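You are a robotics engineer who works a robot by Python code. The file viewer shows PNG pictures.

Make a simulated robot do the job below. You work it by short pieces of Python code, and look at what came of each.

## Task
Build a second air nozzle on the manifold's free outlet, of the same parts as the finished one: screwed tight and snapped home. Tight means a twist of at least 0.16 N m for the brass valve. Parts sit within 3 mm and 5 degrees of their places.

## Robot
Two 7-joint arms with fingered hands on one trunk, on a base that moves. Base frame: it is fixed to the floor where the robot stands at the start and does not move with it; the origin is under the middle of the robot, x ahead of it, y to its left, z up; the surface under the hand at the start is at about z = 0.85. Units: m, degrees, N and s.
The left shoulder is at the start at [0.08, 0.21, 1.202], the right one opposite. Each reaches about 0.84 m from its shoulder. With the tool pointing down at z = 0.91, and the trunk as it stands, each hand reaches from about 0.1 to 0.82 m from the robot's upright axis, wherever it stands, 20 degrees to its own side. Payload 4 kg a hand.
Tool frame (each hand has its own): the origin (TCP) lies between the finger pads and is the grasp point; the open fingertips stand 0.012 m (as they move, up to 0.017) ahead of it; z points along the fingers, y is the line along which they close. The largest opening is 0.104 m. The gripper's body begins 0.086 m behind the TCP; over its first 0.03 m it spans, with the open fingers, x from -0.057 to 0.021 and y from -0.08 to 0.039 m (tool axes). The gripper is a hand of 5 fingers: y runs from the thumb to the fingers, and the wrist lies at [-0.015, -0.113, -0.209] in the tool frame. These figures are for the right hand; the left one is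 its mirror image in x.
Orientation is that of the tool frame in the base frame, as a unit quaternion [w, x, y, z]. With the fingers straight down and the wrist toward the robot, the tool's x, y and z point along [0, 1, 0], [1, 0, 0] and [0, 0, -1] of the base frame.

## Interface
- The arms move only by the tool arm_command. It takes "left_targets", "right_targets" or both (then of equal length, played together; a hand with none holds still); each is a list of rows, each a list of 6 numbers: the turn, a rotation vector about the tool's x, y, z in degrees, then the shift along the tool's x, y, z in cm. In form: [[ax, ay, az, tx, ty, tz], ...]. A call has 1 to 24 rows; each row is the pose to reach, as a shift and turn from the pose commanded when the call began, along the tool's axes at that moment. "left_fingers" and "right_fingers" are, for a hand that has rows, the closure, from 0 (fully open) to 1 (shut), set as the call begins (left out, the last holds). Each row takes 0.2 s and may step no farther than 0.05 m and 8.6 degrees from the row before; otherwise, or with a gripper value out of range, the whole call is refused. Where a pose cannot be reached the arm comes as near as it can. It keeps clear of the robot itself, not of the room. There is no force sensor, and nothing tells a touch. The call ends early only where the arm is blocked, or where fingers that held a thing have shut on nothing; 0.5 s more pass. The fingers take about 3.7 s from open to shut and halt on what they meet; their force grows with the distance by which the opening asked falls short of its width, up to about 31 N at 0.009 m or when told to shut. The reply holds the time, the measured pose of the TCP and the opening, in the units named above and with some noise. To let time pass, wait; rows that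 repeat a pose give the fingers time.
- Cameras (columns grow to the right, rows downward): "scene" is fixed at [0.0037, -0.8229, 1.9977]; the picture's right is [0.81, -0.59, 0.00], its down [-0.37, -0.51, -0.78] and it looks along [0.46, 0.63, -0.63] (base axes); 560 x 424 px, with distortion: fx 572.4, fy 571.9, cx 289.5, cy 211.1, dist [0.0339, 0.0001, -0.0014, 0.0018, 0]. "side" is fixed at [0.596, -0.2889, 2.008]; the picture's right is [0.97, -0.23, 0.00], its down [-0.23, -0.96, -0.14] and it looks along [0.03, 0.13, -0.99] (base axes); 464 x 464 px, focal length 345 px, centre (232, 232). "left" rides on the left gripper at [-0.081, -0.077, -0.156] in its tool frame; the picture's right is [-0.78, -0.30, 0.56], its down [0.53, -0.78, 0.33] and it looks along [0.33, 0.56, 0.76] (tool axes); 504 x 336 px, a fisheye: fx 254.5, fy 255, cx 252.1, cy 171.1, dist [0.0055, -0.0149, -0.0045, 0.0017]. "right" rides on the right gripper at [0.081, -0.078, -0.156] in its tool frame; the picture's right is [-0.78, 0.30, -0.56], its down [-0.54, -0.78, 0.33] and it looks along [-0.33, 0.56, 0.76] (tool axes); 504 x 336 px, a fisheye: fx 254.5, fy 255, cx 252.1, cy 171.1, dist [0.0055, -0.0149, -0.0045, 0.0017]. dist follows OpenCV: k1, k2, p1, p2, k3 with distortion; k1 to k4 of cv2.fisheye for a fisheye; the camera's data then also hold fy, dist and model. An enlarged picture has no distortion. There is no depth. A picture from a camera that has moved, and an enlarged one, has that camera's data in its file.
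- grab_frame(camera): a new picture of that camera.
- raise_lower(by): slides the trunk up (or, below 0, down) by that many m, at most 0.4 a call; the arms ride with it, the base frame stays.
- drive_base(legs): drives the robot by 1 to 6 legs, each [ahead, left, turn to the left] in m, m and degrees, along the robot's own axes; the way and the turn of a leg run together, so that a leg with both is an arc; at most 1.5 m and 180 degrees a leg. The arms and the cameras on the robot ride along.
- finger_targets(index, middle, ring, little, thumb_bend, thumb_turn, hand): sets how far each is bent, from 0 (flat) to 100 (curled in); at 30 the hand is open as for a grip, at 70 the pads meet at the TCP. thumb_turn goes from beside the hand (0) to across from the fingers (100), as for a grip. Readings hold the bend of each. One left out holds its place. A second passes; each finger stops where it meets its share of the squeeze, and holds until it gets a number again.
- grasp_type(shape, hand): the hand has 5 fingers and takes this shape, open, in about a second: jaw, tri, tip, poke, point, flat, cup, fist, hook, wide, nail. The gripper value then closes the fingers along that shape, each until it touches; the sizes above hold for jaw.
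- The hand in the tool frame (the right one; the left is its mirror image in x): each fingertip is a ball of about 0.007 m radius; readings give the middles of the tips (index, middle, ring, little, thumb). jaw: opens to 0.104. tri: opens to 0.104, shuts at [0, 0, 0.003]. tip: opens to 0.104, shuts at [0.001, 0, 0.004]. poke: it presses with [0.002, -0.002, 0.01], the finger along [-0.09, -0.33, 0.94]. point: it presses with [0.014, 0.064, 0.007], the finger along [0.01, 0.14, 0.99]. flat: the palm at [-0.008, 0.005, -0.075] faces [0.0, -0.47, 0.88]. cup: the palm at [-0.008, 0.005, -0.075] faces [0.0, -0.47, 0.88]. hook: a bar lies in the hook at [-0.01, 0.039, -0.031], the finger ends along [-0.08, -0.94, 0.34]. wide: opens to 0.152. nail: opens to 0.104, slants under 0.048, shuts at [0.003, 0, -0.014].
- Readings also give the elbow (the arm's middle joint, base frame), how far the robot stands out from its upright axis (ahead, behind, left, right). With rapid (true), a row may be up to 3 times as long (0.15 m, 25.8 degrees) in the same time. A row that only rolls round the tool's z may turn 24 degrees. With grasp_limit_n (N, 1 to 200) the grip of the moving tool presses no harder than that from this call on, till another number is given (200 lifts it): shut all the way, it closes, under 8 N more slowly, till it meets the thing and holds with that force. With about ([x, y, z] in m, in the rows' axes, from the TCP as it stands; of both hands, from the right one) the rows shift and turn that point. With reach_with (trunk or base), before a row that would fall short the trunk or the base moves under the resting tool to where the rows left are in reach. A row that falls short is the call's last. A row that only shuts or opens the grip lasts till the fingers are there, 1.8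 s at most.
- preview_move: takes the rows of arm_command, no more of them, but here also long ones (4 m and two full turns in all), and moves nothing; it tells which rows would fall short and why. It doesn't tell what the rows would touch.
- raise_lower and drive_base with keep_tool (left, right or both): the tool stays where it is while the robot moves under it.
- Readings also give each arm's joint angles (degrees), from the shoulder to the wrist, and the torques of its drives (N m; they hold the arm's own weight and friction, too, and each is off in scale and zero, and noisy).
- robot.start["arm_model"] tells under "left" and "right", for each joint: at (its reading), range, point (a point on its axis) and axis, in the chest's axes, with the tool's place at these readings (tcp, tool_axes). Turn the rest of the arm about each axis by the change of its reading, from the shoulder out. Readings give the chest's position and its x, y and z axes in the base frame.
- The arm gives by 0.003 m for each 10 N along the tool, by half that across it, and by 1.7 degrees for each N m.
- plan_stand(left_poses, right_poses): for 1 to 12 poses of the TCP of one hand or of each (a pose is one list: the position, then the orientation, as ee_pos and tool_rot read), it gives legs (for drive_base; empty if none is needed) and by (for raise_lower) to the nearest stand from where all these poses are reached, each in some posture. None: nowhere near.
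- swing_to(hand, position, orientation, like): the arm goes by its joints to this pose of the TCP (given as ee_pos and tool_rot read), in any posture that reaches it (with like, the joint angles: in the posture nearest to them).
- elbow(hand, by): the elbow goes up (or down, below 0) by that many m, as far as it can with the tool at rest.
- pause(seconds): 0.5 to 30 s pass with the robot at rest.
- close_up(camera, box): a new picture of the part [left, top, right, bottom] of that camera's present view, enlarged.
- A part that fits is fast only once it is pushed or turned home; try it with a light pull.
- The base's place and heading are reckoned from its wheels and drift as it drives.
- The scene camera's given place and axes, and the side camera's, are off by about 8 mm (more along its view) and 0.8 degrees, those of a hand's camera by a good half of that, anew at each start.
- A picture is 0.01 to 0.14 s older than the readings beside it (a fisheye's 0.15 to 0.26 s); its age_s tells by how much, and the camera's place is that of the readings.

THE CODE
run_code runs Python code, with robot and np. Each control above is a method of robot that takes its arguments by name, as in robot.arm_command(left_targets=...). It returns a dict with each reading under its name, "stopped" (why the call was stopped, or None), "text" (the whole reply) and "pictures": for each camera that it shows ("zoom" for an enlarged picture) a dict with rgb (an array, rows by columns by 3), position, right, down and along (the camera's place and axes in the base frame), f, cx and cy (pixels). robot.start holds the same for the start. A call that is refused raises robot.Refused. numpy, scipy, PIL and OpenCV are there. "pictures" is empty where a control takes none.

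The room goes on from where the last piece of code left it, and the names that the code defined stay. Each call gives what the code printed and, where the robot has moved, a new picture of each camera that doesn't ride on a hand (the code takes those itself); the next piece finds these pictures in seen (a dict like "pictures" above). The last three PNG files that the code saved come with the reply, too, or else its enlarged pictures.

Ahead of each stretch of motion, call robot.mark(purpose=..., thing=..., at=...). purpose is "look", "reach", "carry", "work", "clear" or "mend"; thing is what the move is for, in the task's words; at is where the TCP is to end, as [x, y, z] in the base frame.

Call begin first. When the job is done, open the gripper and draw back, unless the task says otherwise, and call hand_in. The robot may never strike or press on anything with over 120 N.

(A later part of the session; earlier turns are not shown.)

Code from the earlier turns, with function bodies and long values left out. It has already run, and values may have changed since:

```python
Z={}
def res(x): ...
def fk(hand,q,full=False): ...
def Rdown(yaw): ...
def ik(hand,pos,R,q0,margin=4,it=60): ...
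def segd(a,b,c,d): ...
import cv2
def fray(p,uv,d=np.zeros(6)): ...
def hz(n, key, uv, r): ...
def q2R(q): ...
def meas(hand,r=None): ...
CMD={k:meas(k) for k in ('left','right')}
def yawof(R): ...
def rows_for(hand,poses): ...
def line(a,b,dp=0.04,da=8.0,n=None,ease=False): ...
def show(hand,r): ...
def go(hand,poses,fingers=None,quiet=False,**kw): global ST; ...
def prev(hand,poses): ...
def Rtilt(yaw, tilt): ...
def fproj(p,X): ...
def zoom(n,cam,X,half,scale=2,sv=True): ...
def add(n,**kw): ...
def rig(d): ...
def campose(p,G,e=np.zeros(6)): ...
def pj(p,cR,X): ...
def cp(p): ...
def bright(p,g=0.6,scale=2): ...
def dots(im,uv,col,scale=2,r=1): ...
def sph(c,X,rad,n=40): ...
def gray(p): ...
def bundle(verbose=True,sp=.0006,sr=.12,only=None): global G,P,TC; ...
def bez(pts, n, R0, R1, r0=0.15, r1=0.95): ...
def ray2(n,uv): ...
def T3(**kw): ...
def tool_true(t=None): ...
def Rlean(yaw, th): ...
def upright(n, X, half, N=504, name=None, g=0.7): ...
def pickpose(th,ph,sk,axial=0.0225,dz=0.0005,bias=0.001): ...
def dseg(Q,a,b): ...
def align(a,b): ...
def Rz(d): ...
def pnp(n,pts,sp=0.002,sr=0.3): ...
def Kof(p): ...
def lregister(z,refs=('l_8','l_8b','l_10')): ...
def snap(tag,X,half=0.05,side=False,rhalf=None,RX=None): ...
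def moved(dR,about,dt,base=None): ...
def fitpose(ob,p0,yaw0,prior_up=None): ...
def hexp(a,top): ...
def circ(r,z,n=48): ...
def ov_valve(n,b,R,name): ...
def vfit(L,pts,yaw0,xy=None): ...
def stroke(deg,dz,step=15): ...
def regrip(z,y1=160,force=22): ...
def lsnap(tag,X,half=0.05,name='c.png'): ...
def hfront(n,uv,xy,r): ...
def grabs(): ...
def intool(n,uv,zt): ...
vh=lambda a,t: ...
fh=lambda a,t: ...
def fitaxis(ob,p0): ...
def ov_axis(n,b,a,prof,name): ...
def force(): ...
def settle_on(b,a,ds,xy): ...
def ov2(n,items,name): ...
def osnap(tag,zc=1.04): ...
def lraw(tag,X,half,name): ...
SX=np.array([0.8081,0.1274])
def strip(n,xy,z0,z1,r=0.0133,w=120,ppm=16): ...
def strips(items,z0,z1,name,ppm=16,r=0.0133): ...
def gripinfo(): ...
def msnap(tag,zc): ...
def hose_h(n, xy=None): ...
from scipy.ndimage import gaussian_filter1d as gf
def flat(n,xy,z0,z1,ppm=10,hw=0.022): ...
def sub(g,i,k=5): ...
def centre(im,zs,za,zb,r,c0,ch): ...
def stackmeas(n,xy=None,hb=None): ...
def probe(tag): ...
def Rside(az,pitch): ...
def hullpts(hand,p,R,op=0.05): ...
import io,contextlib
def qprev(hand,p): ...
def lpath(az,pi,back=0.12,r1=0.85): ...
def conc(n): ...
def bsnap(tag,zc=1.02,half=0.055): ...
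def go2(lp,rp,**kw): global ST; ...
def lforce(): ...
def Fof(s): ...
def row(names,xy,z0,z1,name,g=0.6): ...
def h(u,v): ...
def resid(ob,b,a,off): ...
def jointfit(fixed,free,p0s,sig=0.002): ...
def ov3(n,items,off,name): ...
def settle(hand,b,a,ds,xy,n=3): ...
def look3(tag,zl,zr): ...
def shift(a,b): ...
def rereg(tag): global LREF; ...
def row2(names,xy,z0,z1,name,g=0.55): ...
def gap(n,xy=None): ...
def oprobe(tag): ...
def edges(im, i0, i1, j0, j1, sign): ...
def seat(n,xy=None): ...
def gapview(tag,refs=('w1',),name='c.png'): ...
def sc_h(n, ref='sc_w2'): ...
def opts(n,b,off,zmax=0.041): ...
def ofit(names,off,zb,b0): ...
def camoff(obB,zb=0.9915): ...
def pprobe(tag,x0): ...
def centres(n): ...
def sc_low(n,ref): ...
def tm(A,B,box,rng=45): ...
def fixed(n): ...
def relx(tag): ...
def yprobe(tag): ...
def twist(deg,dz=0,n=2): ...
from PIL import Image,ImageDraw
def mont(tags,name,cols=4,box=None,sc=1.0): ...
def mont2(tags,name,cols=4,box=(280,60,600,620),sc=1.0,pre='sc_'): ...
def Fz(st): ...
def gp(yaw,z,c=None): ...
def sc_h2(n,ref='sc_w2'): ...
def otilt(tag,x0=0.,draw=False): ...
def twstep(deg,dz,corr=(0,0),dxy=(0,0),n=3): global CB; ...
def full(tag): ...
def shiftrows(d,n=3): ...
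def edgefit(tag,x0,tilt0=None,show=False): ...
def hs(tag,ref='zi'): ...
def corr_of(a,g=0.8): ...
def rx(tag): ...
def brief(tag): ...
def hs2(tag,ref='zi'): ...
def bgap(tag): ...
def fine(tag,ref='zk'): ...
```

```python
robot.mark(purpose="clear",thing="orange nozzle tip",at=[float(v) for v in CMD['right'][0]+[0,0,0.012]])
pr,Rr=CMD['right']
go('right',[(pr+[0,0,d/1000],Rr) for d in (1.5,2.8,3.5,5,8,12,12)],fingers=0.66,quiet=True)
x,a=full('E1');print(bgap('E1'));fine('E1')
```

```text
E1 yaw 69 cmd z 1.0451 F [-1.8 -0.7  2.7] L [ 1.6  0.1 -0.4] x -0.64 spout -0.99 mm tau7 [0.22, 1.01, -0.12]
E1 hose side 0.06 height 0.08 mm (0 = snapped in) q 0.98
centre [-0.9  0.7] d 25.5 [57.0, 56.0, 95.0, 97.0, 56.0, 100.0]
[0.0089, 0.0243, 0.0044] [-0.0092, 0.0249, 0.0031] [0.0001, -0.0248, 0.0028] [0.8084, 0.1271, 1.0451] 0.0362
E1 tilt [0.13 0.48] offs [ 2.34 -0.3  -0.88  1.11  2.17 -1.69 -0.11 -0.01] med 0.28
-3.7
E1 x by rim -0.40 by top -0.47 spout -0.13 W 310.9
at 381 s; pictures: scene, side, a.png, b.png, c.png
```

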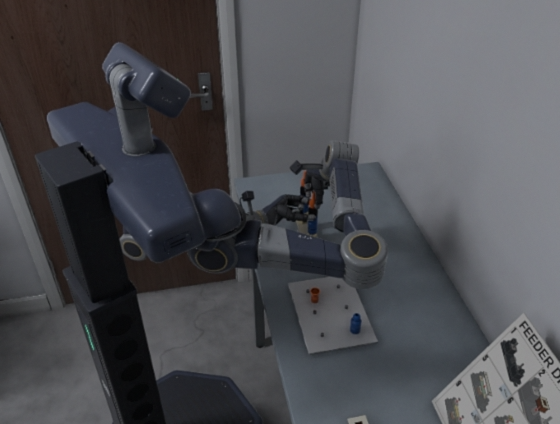

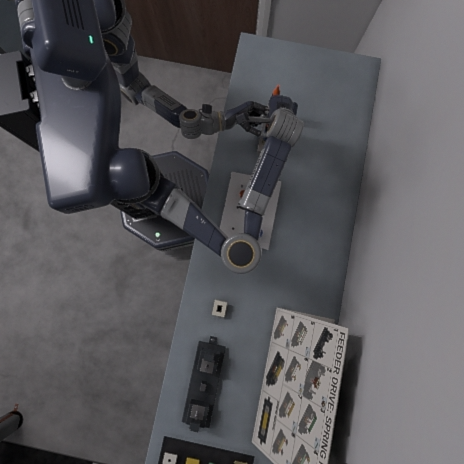

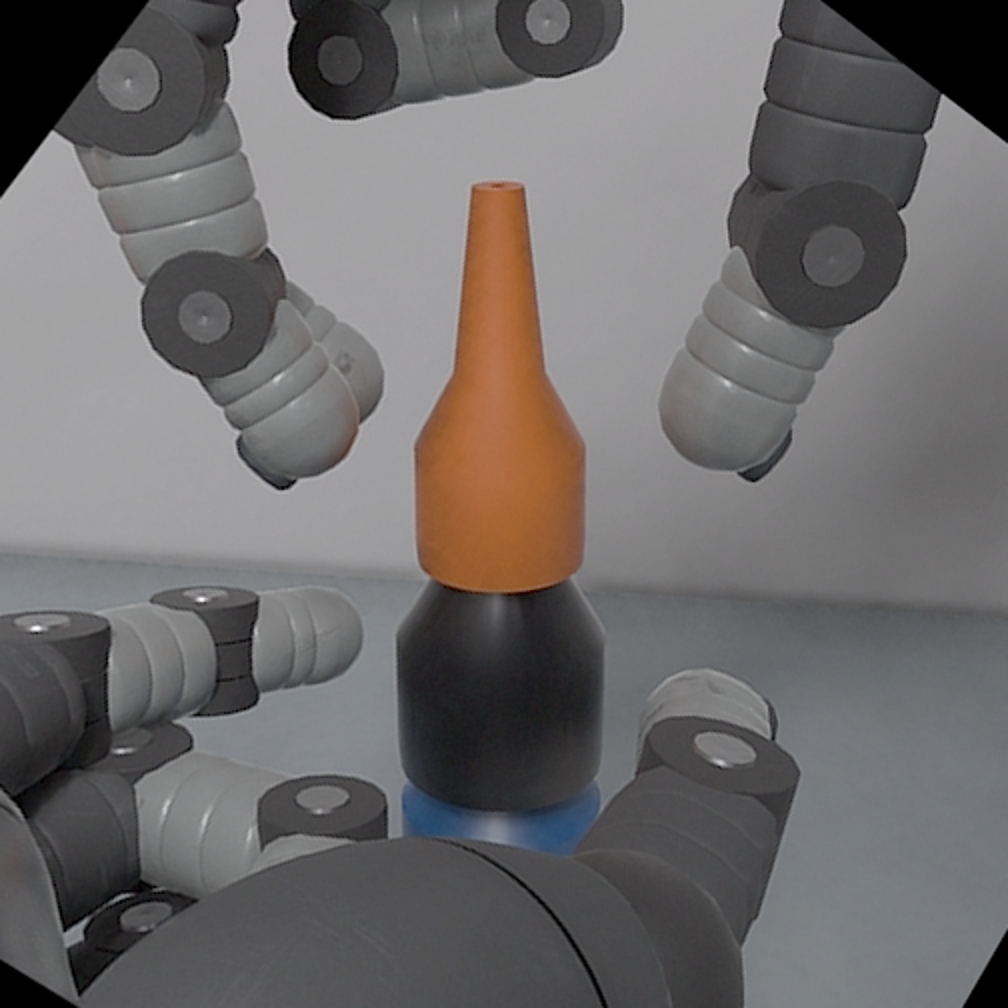

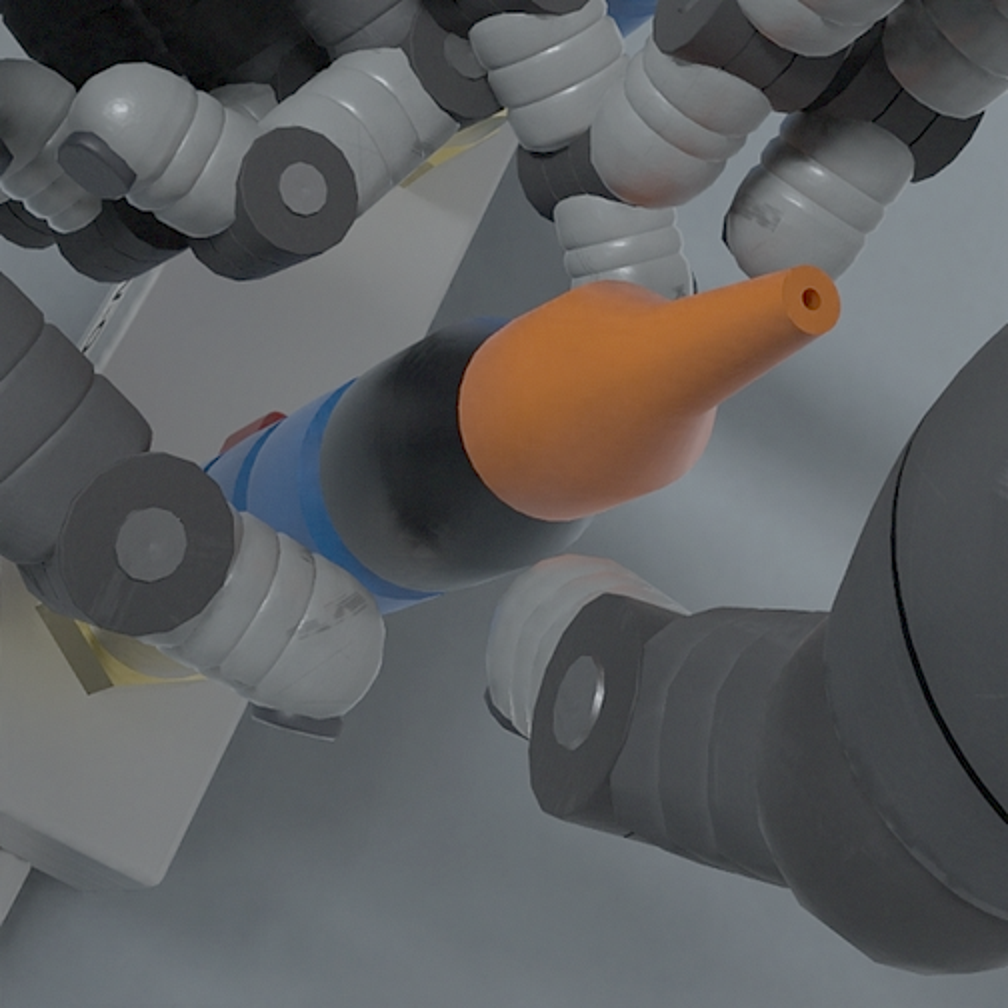

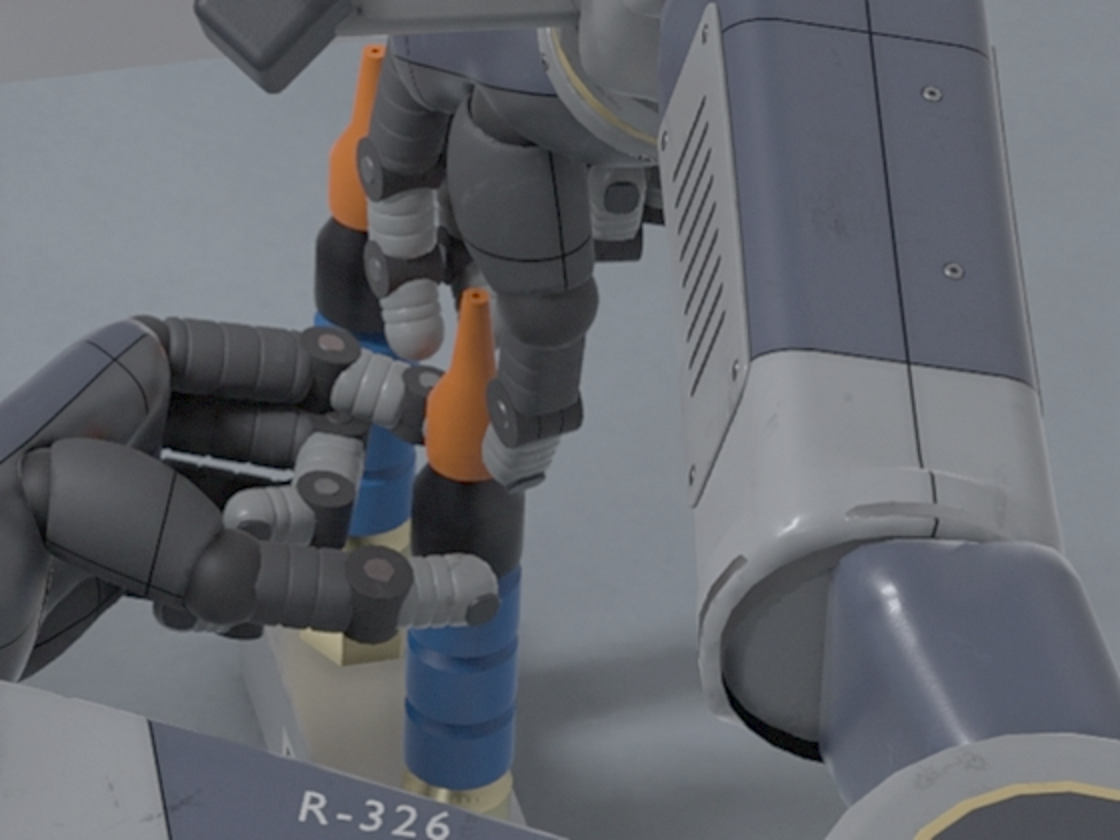

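```python
for t,x0 in (('o2',13),('o3',5),('o4',1),('o5',3),('u7',2.5),('u8',1),('u9',-1),('w4',0.5)):
    try:
        if t[0]=='u':
            Z['l_'+t+'_']=Z['l_'+t+'t'];Z['r_'+t+'_']=Z['r_'+t];otilt(t+'_',x0)
        else: otilt(t,x0)
    except Exception as e: print(t,'fail',e)
ims=[np.asarray(bright(upright('l_'+t,np.r_[SX,1.03],0.045),0.6).resize((700,700))) for t in ('o3','o4')]
ims2=[np.asarray(bright(Z['r_'+t],0.7).resize((700,700))) for t in ('o3','o4')]
Image.fromarray(np.vstack([np.hstack(ims),np.hstack(ims2)])).save('a.png')
```

```text
o2 tilt [-0.33  0.76] offs [ 0.6  -0.35 -0.02  0.98 -1.09 -1.33 -0.08 -0.09] med 0.49
o3 tilt [ 0.28 -0.01] offs [ 0.27 -0.15  0.07  1.93  2.21 -2.47 -0.01 -0.02] med 0.62
o4 tilt [ 0.54 -0.29] offs [ 0.87 -0.04  0.02  0.56  2.33 -1.11  0.02 -0.08] med 0.74
o5 tilt [0.51 0.04] offs [ 2.63 -0.27 -0.04 -0.45 -2.94  3.51 -0.06 -0.27] med 1.57
u7_ tilt [ 0.72 -0.1 ] offs [ 1.57 -0.31 -0.04  1.35  3.6  -3.04 -0.02 -0.07] med 0.76
u8_ tilt [ 0.93 -0.33] offs [-0.11  2.96 -0.07  1.71  2.84 -6.65 -0.01 -0.04] med 0.79
u9_ tilt [ 0.77 -0.59] offs [ 0.64  0.7  -0.02  1.62  3.09 -4.98 -0.03 -0.03] med 0.75
w4 tilt [2.62 1.9 ] offs [ 0.04 -1.17 -1.17 -1.68  1.83  0.91 -0.11 -0.13] med 0.32
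at 381 s; pictures: a.png
```

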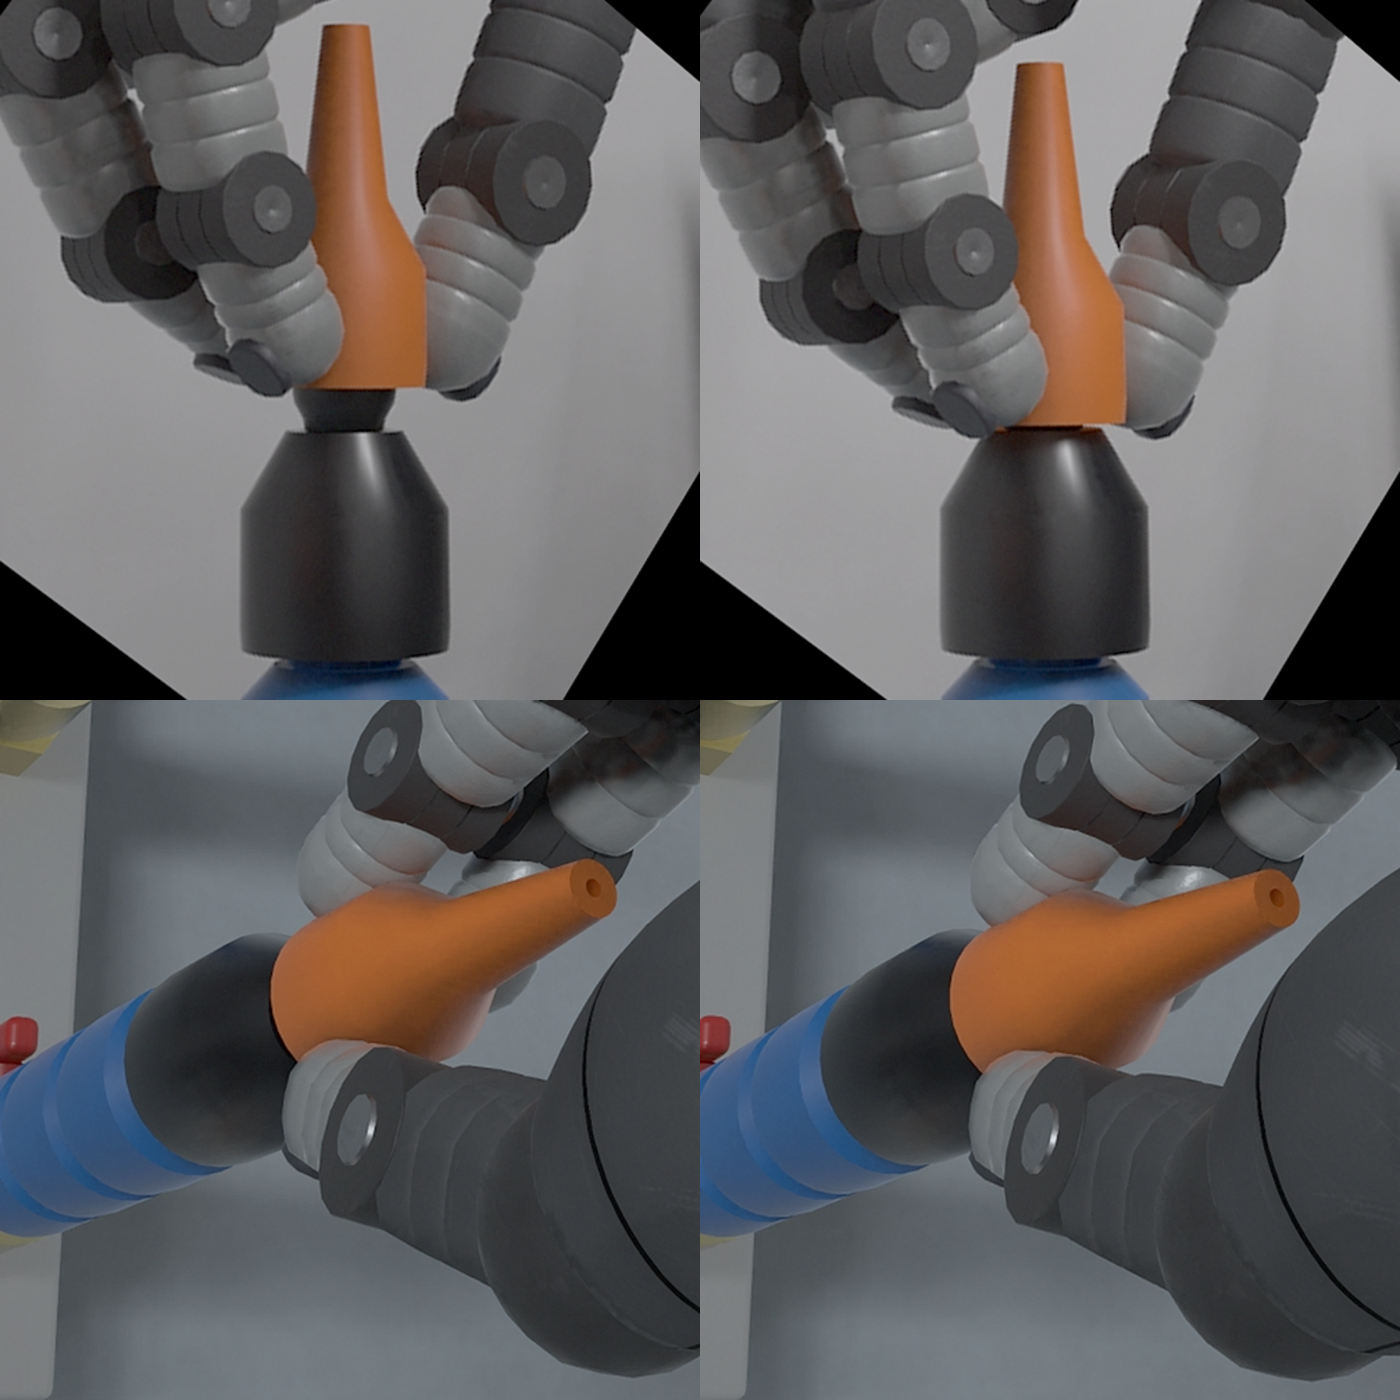

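```python
pr,Rr=CMD['right'];p1=pr+Rr@np.array([0.0016,0.0002,0])
robot.mark(purpose="work",thing="orange nozzle tip",at=[float(p1[0]),float(p1[1]),1.044])
go('right',[(np.r_[p1[:2],z],Rr) for z in (1.048,1.051,1.052,1.052,1.0515,1.050,1.0485,1.047,1.046,1.046)],fingers=0.92,quiet=True,grasp_limit_n=200)
x,a=full('E2');fine('E2')
```

```text
E2 yaw 69 cmd z 1.0460 F [-4.9 -1.7 -7.2] L [ 0.9  0.4 -0.4] x -1.60 spout -5.99 mm tau7 [0.1, -0.62, -0.1]
E2 hose side -0.01 height 0.06 mm (0 = snapped in) q 0.98
centre [0.1 3.3] d 10.4 [69.0, 69.0, 100.0, 100.0, 67.0, 100.0]
[0.0077, 0.0103, 0.0028] [-0.0081, 0.0097, 0.0022] [0.0013, -0.007, 0.0003] [0.8064, 0.1287, 1.0508] 0.0109
E2 tilt [ 17.41 -14.43] offs [  7.07   7.51  -8.62 -63.97 -19.12  94.82  -0.1    4.98] med 17.33
E2 x by rim -0.95 by top -1.13 spout -5.61 W 310.2
at 384 s; pictures: scene, side, a.png, b.png, c.png
```

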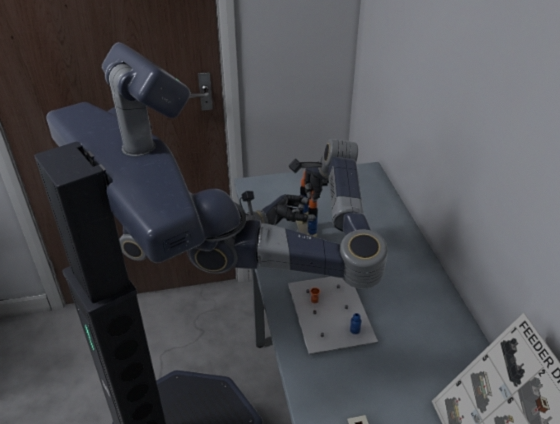

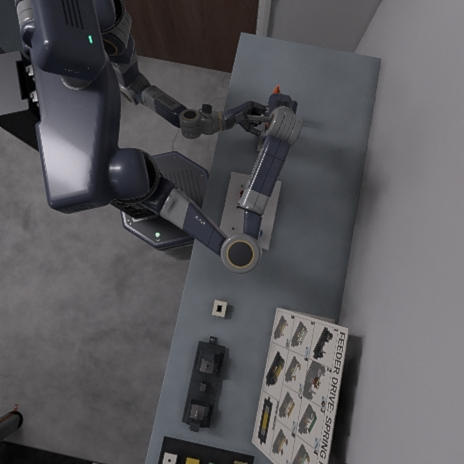

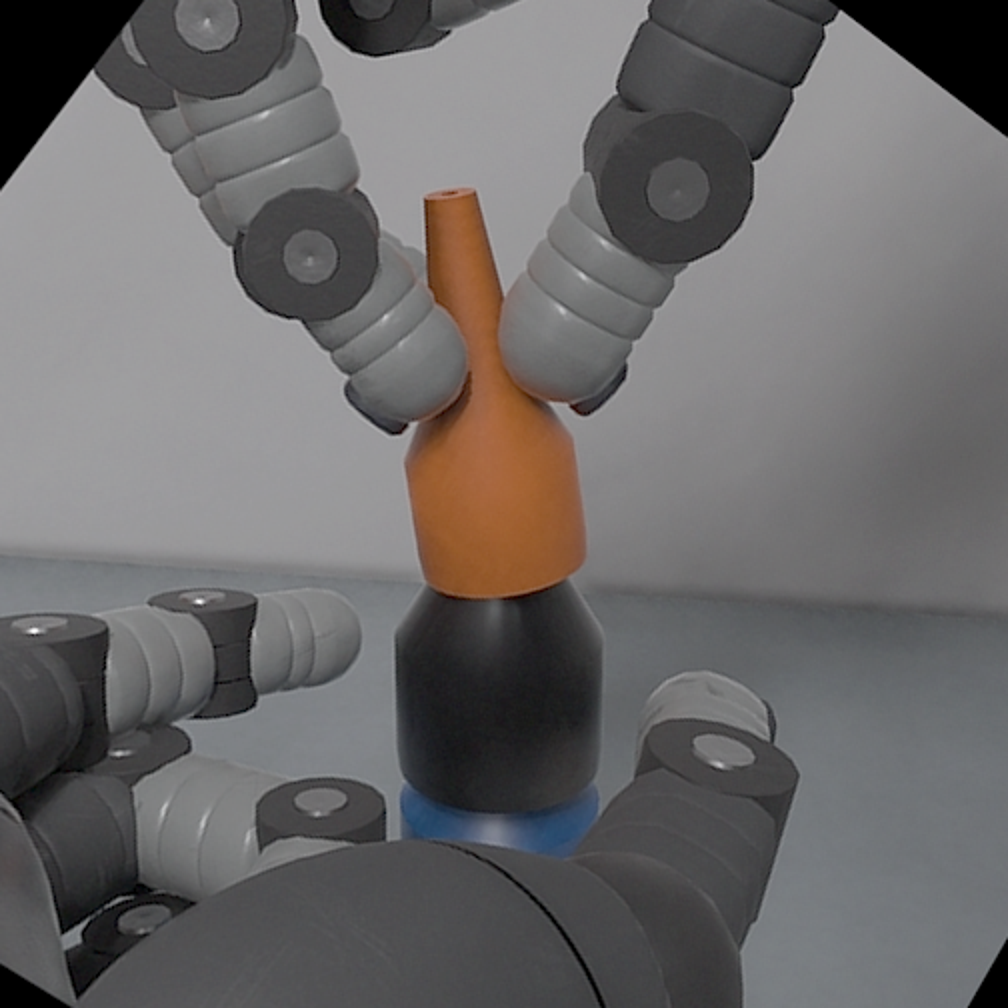

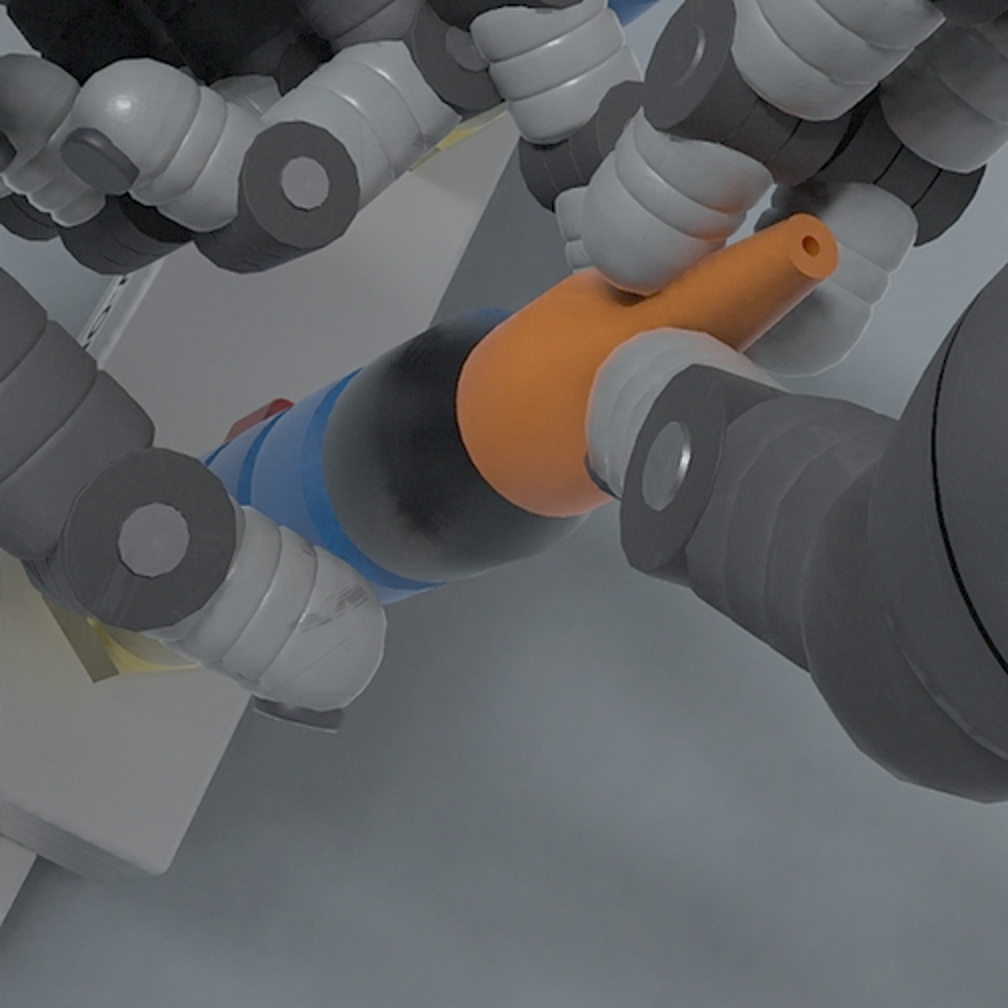

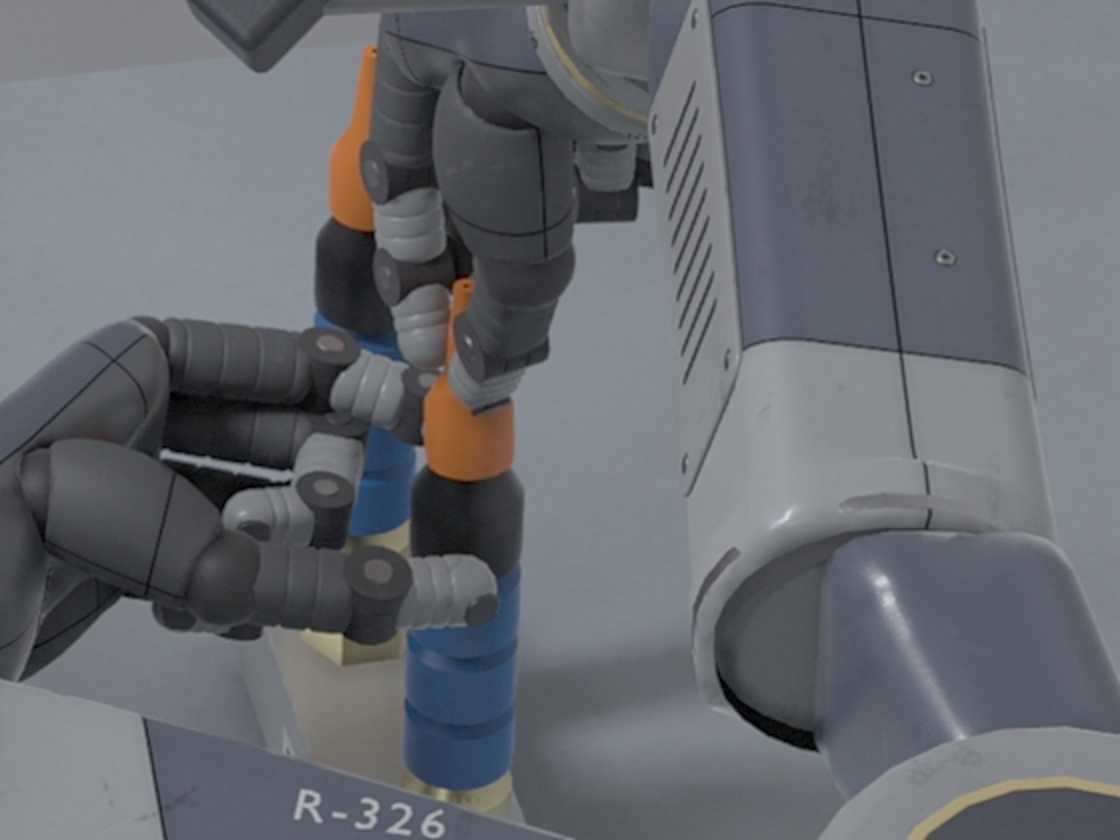

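```python
import inspect
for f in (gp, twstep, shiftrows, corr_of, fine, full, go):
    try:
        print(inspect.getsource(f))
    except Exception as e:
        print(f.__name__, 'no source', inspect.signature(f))
print(CMD['right'], CMD['left'])
print(force())
print(fine('m0'))
print(hs('m0h'), bgap('m0b'))
```

```text
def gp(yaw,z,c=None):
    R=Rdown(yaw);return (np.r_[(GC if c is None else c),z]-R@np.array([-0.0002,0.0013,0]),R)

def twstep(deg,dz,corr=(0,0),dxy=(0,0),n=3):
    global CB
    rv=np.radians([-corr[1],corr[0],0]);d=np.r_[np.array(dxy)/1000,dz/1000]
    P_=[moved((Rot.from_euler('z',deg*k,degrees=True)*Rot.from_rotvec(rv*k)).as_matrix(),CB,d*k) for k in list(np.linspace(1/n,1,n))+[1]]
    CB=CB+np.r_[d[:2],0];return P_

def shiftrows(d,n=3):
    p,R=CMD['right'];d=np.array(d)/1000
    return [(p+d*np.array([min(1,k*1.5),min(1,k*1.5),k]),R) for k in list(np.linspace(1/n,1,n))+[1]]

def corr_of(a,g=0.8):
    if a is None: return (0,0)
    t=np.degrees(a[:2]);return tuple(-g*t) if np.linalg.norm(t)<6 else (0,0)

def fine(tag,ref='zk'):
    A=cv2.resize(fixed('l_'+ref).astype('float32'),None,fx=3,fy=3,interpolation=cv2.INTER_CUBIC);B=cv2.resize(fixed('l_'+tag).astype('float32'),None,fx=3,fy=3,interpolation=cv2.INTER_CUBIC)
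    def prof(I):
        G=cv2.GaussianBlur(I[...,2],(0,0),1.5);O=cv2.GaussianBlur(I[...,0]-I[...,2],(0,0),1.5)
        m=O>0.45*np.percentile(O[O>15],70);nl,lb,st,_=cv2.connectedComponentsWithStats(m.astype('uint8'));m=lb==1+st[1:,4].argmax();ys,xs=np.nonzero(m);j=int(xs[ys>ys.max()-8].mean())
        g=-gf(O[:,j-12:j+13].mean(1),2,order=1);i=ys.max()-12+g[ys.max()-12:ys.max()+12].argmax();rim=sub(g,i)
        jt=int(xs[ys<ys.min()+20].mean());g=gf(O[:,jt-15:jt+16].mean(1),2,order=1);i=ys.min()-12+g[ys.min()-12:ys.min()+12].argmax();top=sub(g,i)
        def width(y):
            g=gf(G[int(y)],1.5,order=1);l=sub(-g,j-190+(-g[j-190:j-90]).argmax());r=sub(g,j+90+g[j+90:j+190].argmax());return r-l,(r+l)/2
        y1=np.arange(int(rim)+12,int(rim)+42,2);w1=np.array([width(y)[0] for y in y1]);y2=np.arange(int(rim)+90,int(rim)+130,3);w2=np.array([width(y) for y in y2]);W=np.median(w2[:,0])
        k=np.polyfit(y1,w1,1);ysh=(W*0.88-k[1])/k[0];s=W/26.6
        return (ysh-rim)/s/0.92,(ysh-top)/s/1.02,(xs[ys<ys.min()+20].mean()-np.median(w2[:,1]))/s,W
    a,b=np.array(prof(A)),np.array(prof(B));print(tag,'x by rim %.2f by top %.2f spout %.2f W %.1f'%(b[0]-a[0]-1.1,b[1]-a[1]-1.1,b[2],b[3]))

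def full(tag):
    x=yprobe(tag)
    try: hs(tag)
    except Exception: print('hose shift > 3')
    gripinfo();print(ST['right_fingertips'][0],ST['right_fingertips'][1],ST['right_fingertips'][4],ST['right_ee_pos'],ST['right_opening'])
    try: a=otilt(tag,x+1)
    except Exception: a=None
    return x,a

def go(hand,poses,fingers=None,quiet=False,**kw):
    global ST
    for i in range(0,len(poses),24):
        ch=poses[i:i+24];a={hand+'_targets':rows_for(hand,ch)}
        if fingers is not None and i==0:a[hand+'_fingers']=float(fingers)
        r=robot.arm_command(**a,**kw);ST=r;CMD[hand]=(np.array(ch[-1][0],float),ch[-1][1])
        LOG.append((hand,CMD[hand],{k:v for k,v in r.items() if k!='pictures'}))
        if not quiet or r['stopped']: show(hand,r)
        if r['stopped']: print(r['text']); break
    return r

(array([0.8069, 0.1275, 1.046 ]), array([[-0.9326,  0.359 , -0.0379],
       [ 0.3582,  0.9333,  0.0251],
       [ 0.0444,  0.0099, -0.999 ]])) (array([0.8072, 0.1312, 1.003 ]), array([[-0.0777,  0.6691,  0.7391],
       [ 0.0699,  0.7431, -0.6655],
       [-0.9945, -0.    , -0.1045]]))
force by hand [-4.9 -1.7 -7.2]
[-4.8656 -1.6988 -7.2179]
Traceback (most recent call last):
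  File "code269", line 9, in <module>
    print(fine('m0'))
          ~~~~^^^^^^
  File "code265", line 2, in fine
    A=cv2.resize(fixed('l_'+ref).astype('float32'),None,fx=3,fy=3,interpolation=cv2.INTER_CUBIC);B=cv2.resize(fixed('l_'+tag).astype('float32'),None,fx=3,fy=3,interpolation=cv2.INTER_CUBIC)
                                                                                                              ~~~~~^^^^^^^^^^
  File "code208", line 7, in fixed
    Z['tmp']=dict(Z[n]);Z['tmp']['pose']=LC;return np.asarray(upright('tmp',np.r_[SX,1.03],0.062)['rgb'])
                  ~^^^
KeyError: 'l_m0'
at 384 s; pictures: none, as the robot has not moved
```

```python
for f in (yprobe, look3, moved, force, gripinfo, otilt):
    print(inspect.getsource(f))
x,a=full('m0'); fine('m0'); bgap('m0')
```

```text
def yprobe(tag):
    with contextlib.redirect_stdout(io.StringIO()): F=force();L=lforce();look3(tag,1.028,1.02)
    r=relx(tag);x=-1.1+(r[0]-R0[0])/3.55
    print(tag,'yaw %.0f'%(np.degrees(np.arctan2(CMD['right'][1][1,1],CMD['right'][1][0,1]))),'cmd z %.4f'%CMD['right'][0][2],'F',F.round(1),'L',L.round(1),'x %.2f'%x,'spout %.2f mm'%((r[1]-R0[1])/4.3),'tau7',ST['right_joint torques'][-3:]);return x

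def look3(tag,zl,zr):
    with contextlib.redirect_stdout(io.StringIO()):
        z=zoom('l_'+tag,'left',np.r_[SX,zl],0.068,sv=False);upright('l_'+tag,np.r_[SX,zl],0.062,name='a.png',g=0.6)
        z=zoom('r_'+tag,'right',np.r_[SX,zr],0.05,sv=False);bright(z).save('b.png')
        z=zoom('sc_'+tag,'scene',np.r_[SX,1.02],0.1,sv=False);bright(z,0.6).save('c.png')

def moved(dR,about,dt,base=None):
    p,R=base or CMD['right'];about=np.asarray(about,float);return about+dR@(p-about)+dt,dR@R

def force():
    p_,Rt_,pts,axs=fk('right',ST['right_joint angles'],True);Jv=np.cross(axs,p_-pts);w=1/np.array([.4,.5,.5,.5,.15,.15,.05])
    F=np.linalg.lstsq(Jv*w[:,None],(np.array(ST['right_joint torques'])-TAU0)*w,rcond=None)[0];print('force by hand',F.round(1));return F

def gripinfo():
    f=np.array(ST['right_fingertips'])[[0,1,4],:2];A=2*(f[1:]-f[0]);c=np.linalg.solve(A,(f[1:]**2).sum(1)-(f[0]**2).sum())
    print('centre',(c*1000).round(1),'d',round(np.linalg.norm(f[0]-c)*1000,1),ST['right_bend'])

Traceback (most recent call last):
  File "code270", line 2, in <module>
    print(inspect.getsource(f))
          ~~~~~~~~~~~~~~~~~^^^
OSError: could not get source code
at 384 s; pictures: none, as the robot has not moved
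```

```python
x,a=full('m0'); fine('m0'); bgap('m0')
```

```text
m0 yaw 69 cmd z 1.0460 F [-4.9 -1.7 -7.2] L [ 0.9  0.4 -0.4] x -1.71 spout -5.96 mm tau7 [0.1, -0.62, -0.1]
m0 hose side -0.02 height 0.12 mm (0 = snapped in) q 0.98
centre [0.1 3.3] d 10.4 [69.0, 69.0, 100.0, 100.0, 67.0, 100.0]
[0.0077, 0.0103, 0.0028] [-0.0081, 0.0097, 0.0022] [0.0013, -0.007, 0.0003] [0.8064, 0.1287, 1.0508] 0.0109
m0 tilt [-28.99  -9.54] offs [-28.71  22.78  10.3  -71.04 -35.54 130.72  -0.1    0.6 ] med 1.58
m0 x by rim -1.00 by top -1.10 spout -5.58 W 310.3
at 384 s; pictures: a.png, b.png, c.png
```

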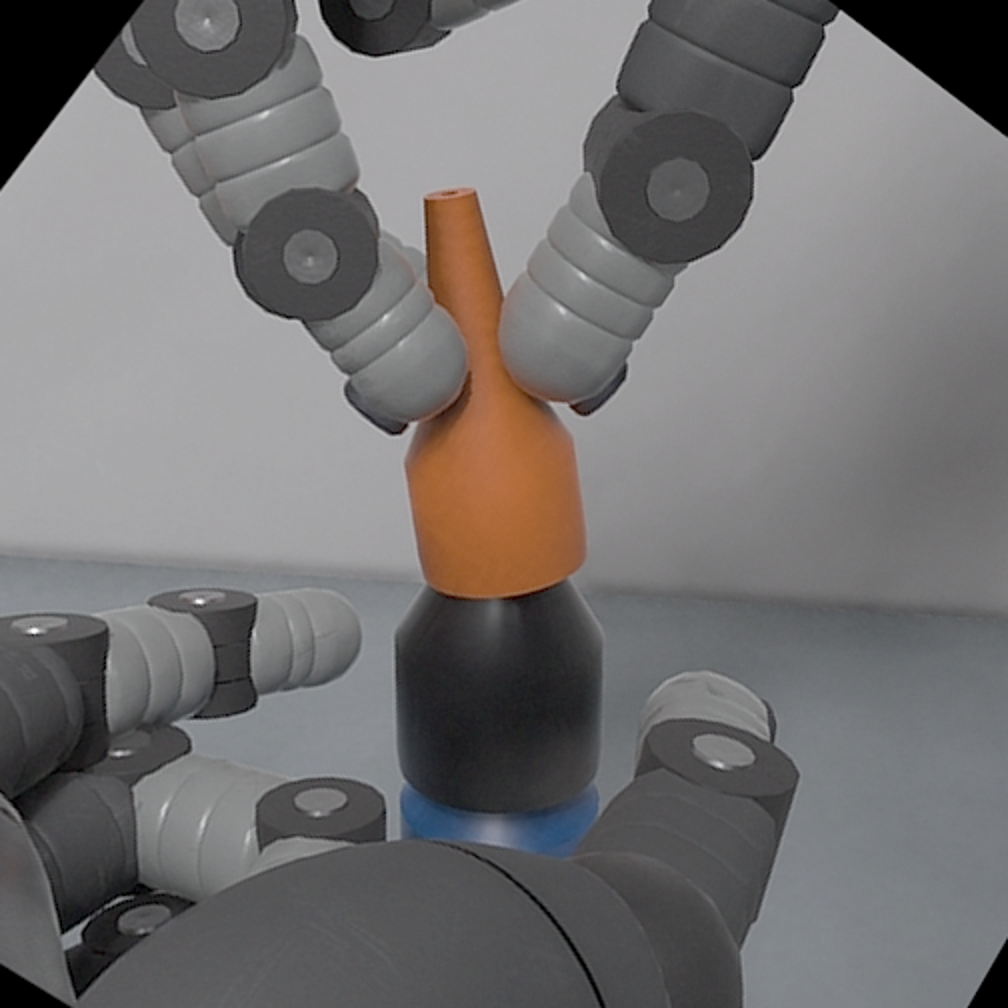

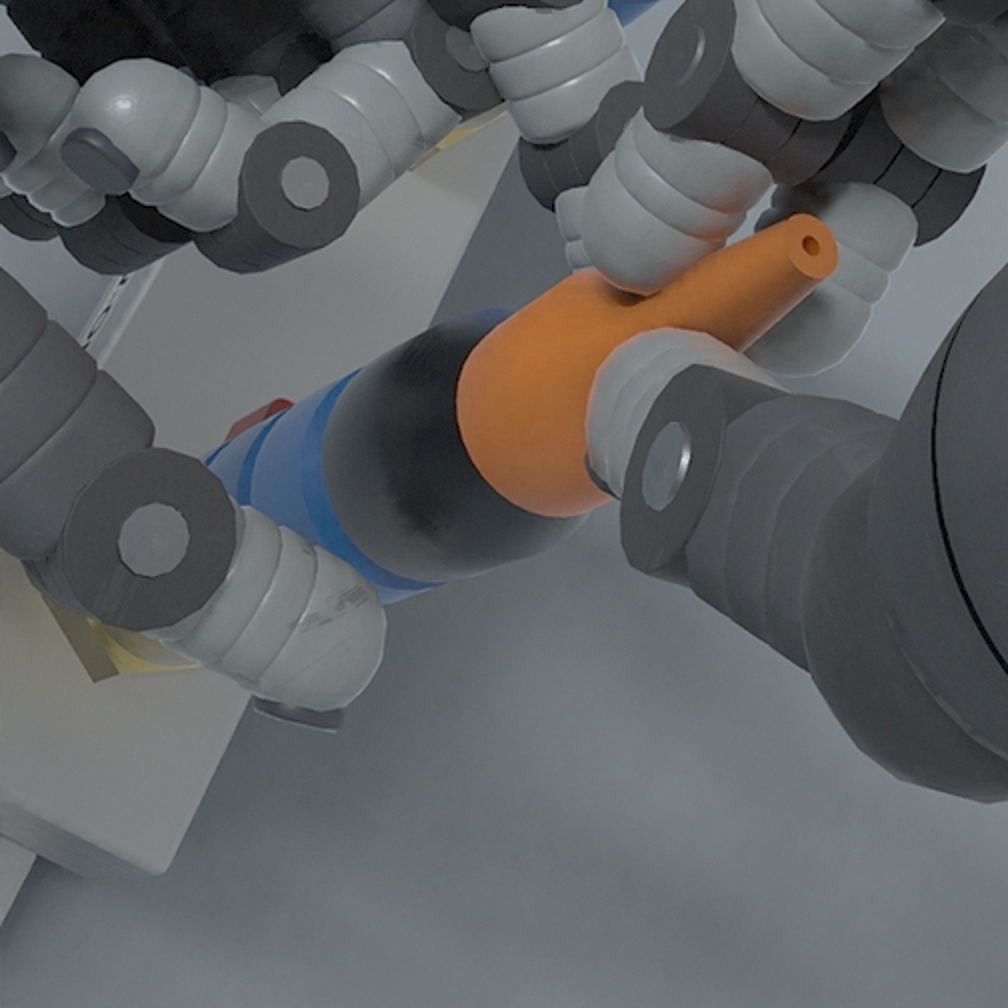

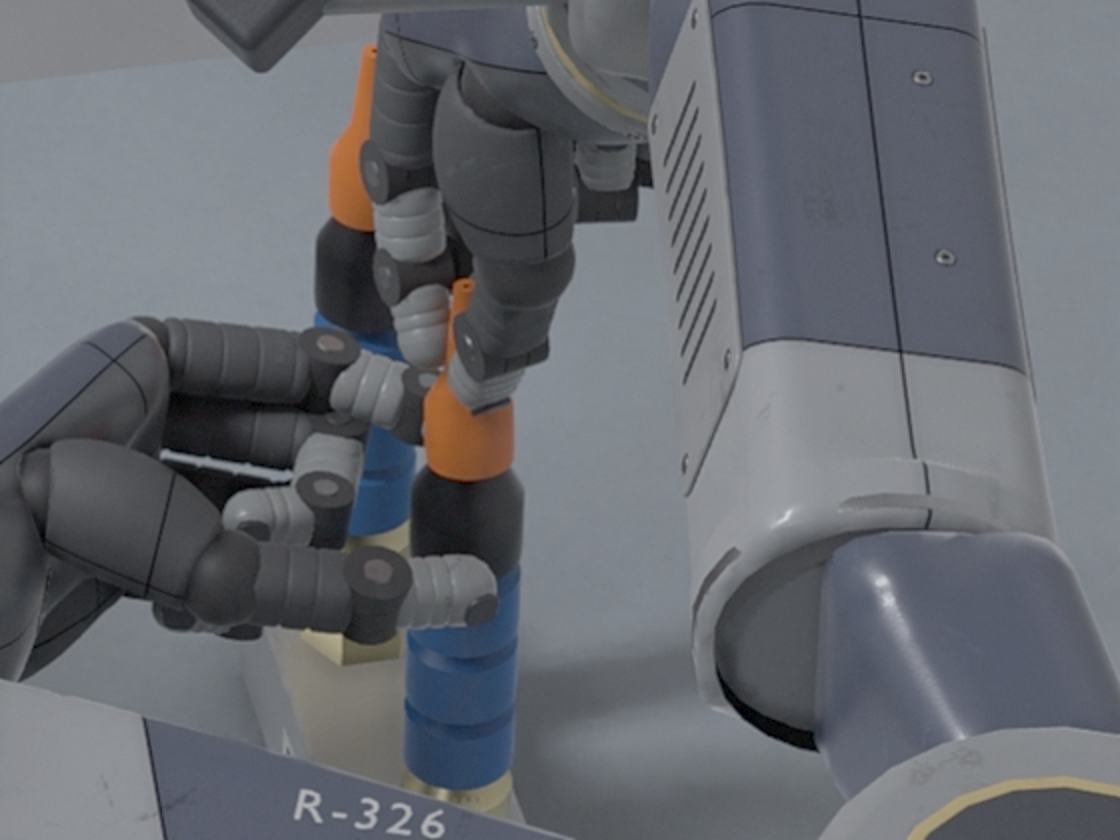

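```python
def sc_spout(tag,name=None):
    z=Z['sc_'+tag];I=cv2.resize(np.asarray(z['rgb']).astype('float32'),None,fx=2,fy=2,interpolation=cv2.INTER_CUBIC)
    return I
q=upright('sc_m0',np.r_[SX,1.0],0.08,N=640,name=None)
I=np.asarray(q['rgb']).astype(float)
from PIL import Image
Image.fromarray((255*(I/255)**0.6).astype('uint8')).resize((1280,1280),Image.BICUBIC).save('a.png')
O=I[...,0]-I[...,2];B=I[...,2]-I[...,0]
for y in range(100,600,8):
    xs=np.nonzero(O[y,270:380]>25)[0]+270; xb=np.nonzero(B[y,260:380]>35)[0]+260
    print(y,(xs.min(),xs.max(),(xs.min()+xs.max())/2) if len(xs) else None,(xb.min(),xb.max(),(xb.min()+xb.max())/2) if len(xb) else None)
```

```text
100 (np.int64(292), np.int64(311), np.float64(301.5)) None
108 (np.int64(292), np.int64(309), np.float64(300.5)) None
116 (np.int64(291), np.int64(307), np.float64(299.0)) None
124 (np.int64(288), np.int64(299), np.float64(293.5)) None
132 (np.int64(287), np.int64(294), np.float64(290.5)) None
140 (np.int64(287), np.int64(295), np.float64(291.0)) None
148 (np.int64(287), np.int64(296), np.float64(291.5)) None
156 (np.int64(288), np.int64(298), np.float64(293.0)) None
164 (np.int64(287), np.int64(295), np.float64(291.0)) None
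172 (np.int64(286), np.int64(292), np.float64(289.0)) None
180 (np.int64(285), np.int64(291), np.float64(288.0)) None
188 (np.int64(280), np.int64(292), np.float64(286.0)) None
196 (np.int64(274), np.int64(296), np.float64(285.0)) None
204 (np.int64(270), np.int64(302), np.float64(286.0)) None
212 (np.int64(270), np.int64(353), np.float64(311.5)) None
220 (np.int64(270), np.int64(354), np.float64(312.0)) None
228 (np.int64(270), np.int64(354), np.float64(312.0)) None
236 (np.int64(271), np.int64(355), np.float64(313.0)) None
244 (np.int64(271), np.int64(356), np.float64(313.5)) None
252 (np.int64(272), np.int64(356), np.float64(314.0)) None
260 (np.int64(274), np.int64(355), np.float64(314.5)) (np.int64(260), np.int64(261), np.float64(260.5))
268 (np.int64(276), np.int64(350), np.float64(313.0)) (np.int64(260), np.int64(262), np.float64(261.0))
276 (np.int64(284), np.int64(338), np.float64(311.0)) (np.int64(260), np.int64(262), np.float64(261.0))
284 None None
292 None None
300 None None
308 None None
316 None None
324 None None
332 None None
340 None None
348 None None
356 None None
364 None None
372 None None
380 None (np.int64(363), np.int64(364), np.float64(363.5))
388 None (np.int64(355), np.int64(364), np.float64(359.5))
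396 None (np.int64(351), np.int64(365), np.float64(358.0))
404 None (np.int64(350), np.int64(366), np.float64(358.0))
412 None (np.int64(346), np.int64(365), np.float64(355.5))
420 None (np.int64(339), np.int64(364), np.float64(351.5))
428 None (np.int64(265), np.int64(364), np.float64(314.5))
436 None (np.int64(265), np.int64(364), np.float64(314.5))
444 None (np.int64(266), np.int64(365), np.float64(315.5))
452 None (np.int64(267), np.int64(365), np.float64(316.0))
460 None (np.int64(272), np.int64(366), np.float64(319.0))
468 None (np.int64(276), np.int64(365), np.float64(320.5))
476 None (np.int64(275), np.int64(364), np.float64(319.5))
484 None (np.int64(276), np.int64(364), np.float64(320.0))
492 None (np.int64(267), np.int64(365), np.float64(316.0))
500 None (np.int64(268), np.int64(364), np.float64(316.0))
508 None (np.int64(271), np.int64(365), np.float64(318.0))
516 None (np.int64(352), np.int64(365), np.float64(358.5))
524 None (np.int64(337), np.int64(365), np.float64(351.0))
532 None (np.int64(332), np.int64(365), np.float64(348.5))
540 None (np.int64(334), np.int64(364), np.float64(349.0))
548 None (np.int64(335), np.int64(362), np.float64(348.5))
556 None (np.int64(335), np.int64(356), np.float64(345.5))
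564 (np.int64(359), np.int64(361), np.float64(360.0)) (np.int64(332), np.int64(343), np.float64(337.5))
572 (np.int64(346), np.int64(363), np.float64(354.5)) None
580 (np.int64(300), np.int64(358), np.float64(329.0)) None
588 (np.int64(339), np.int64(349), np.float64(344.0)) None
596 None None
at 384 s; pictures: a.png
```

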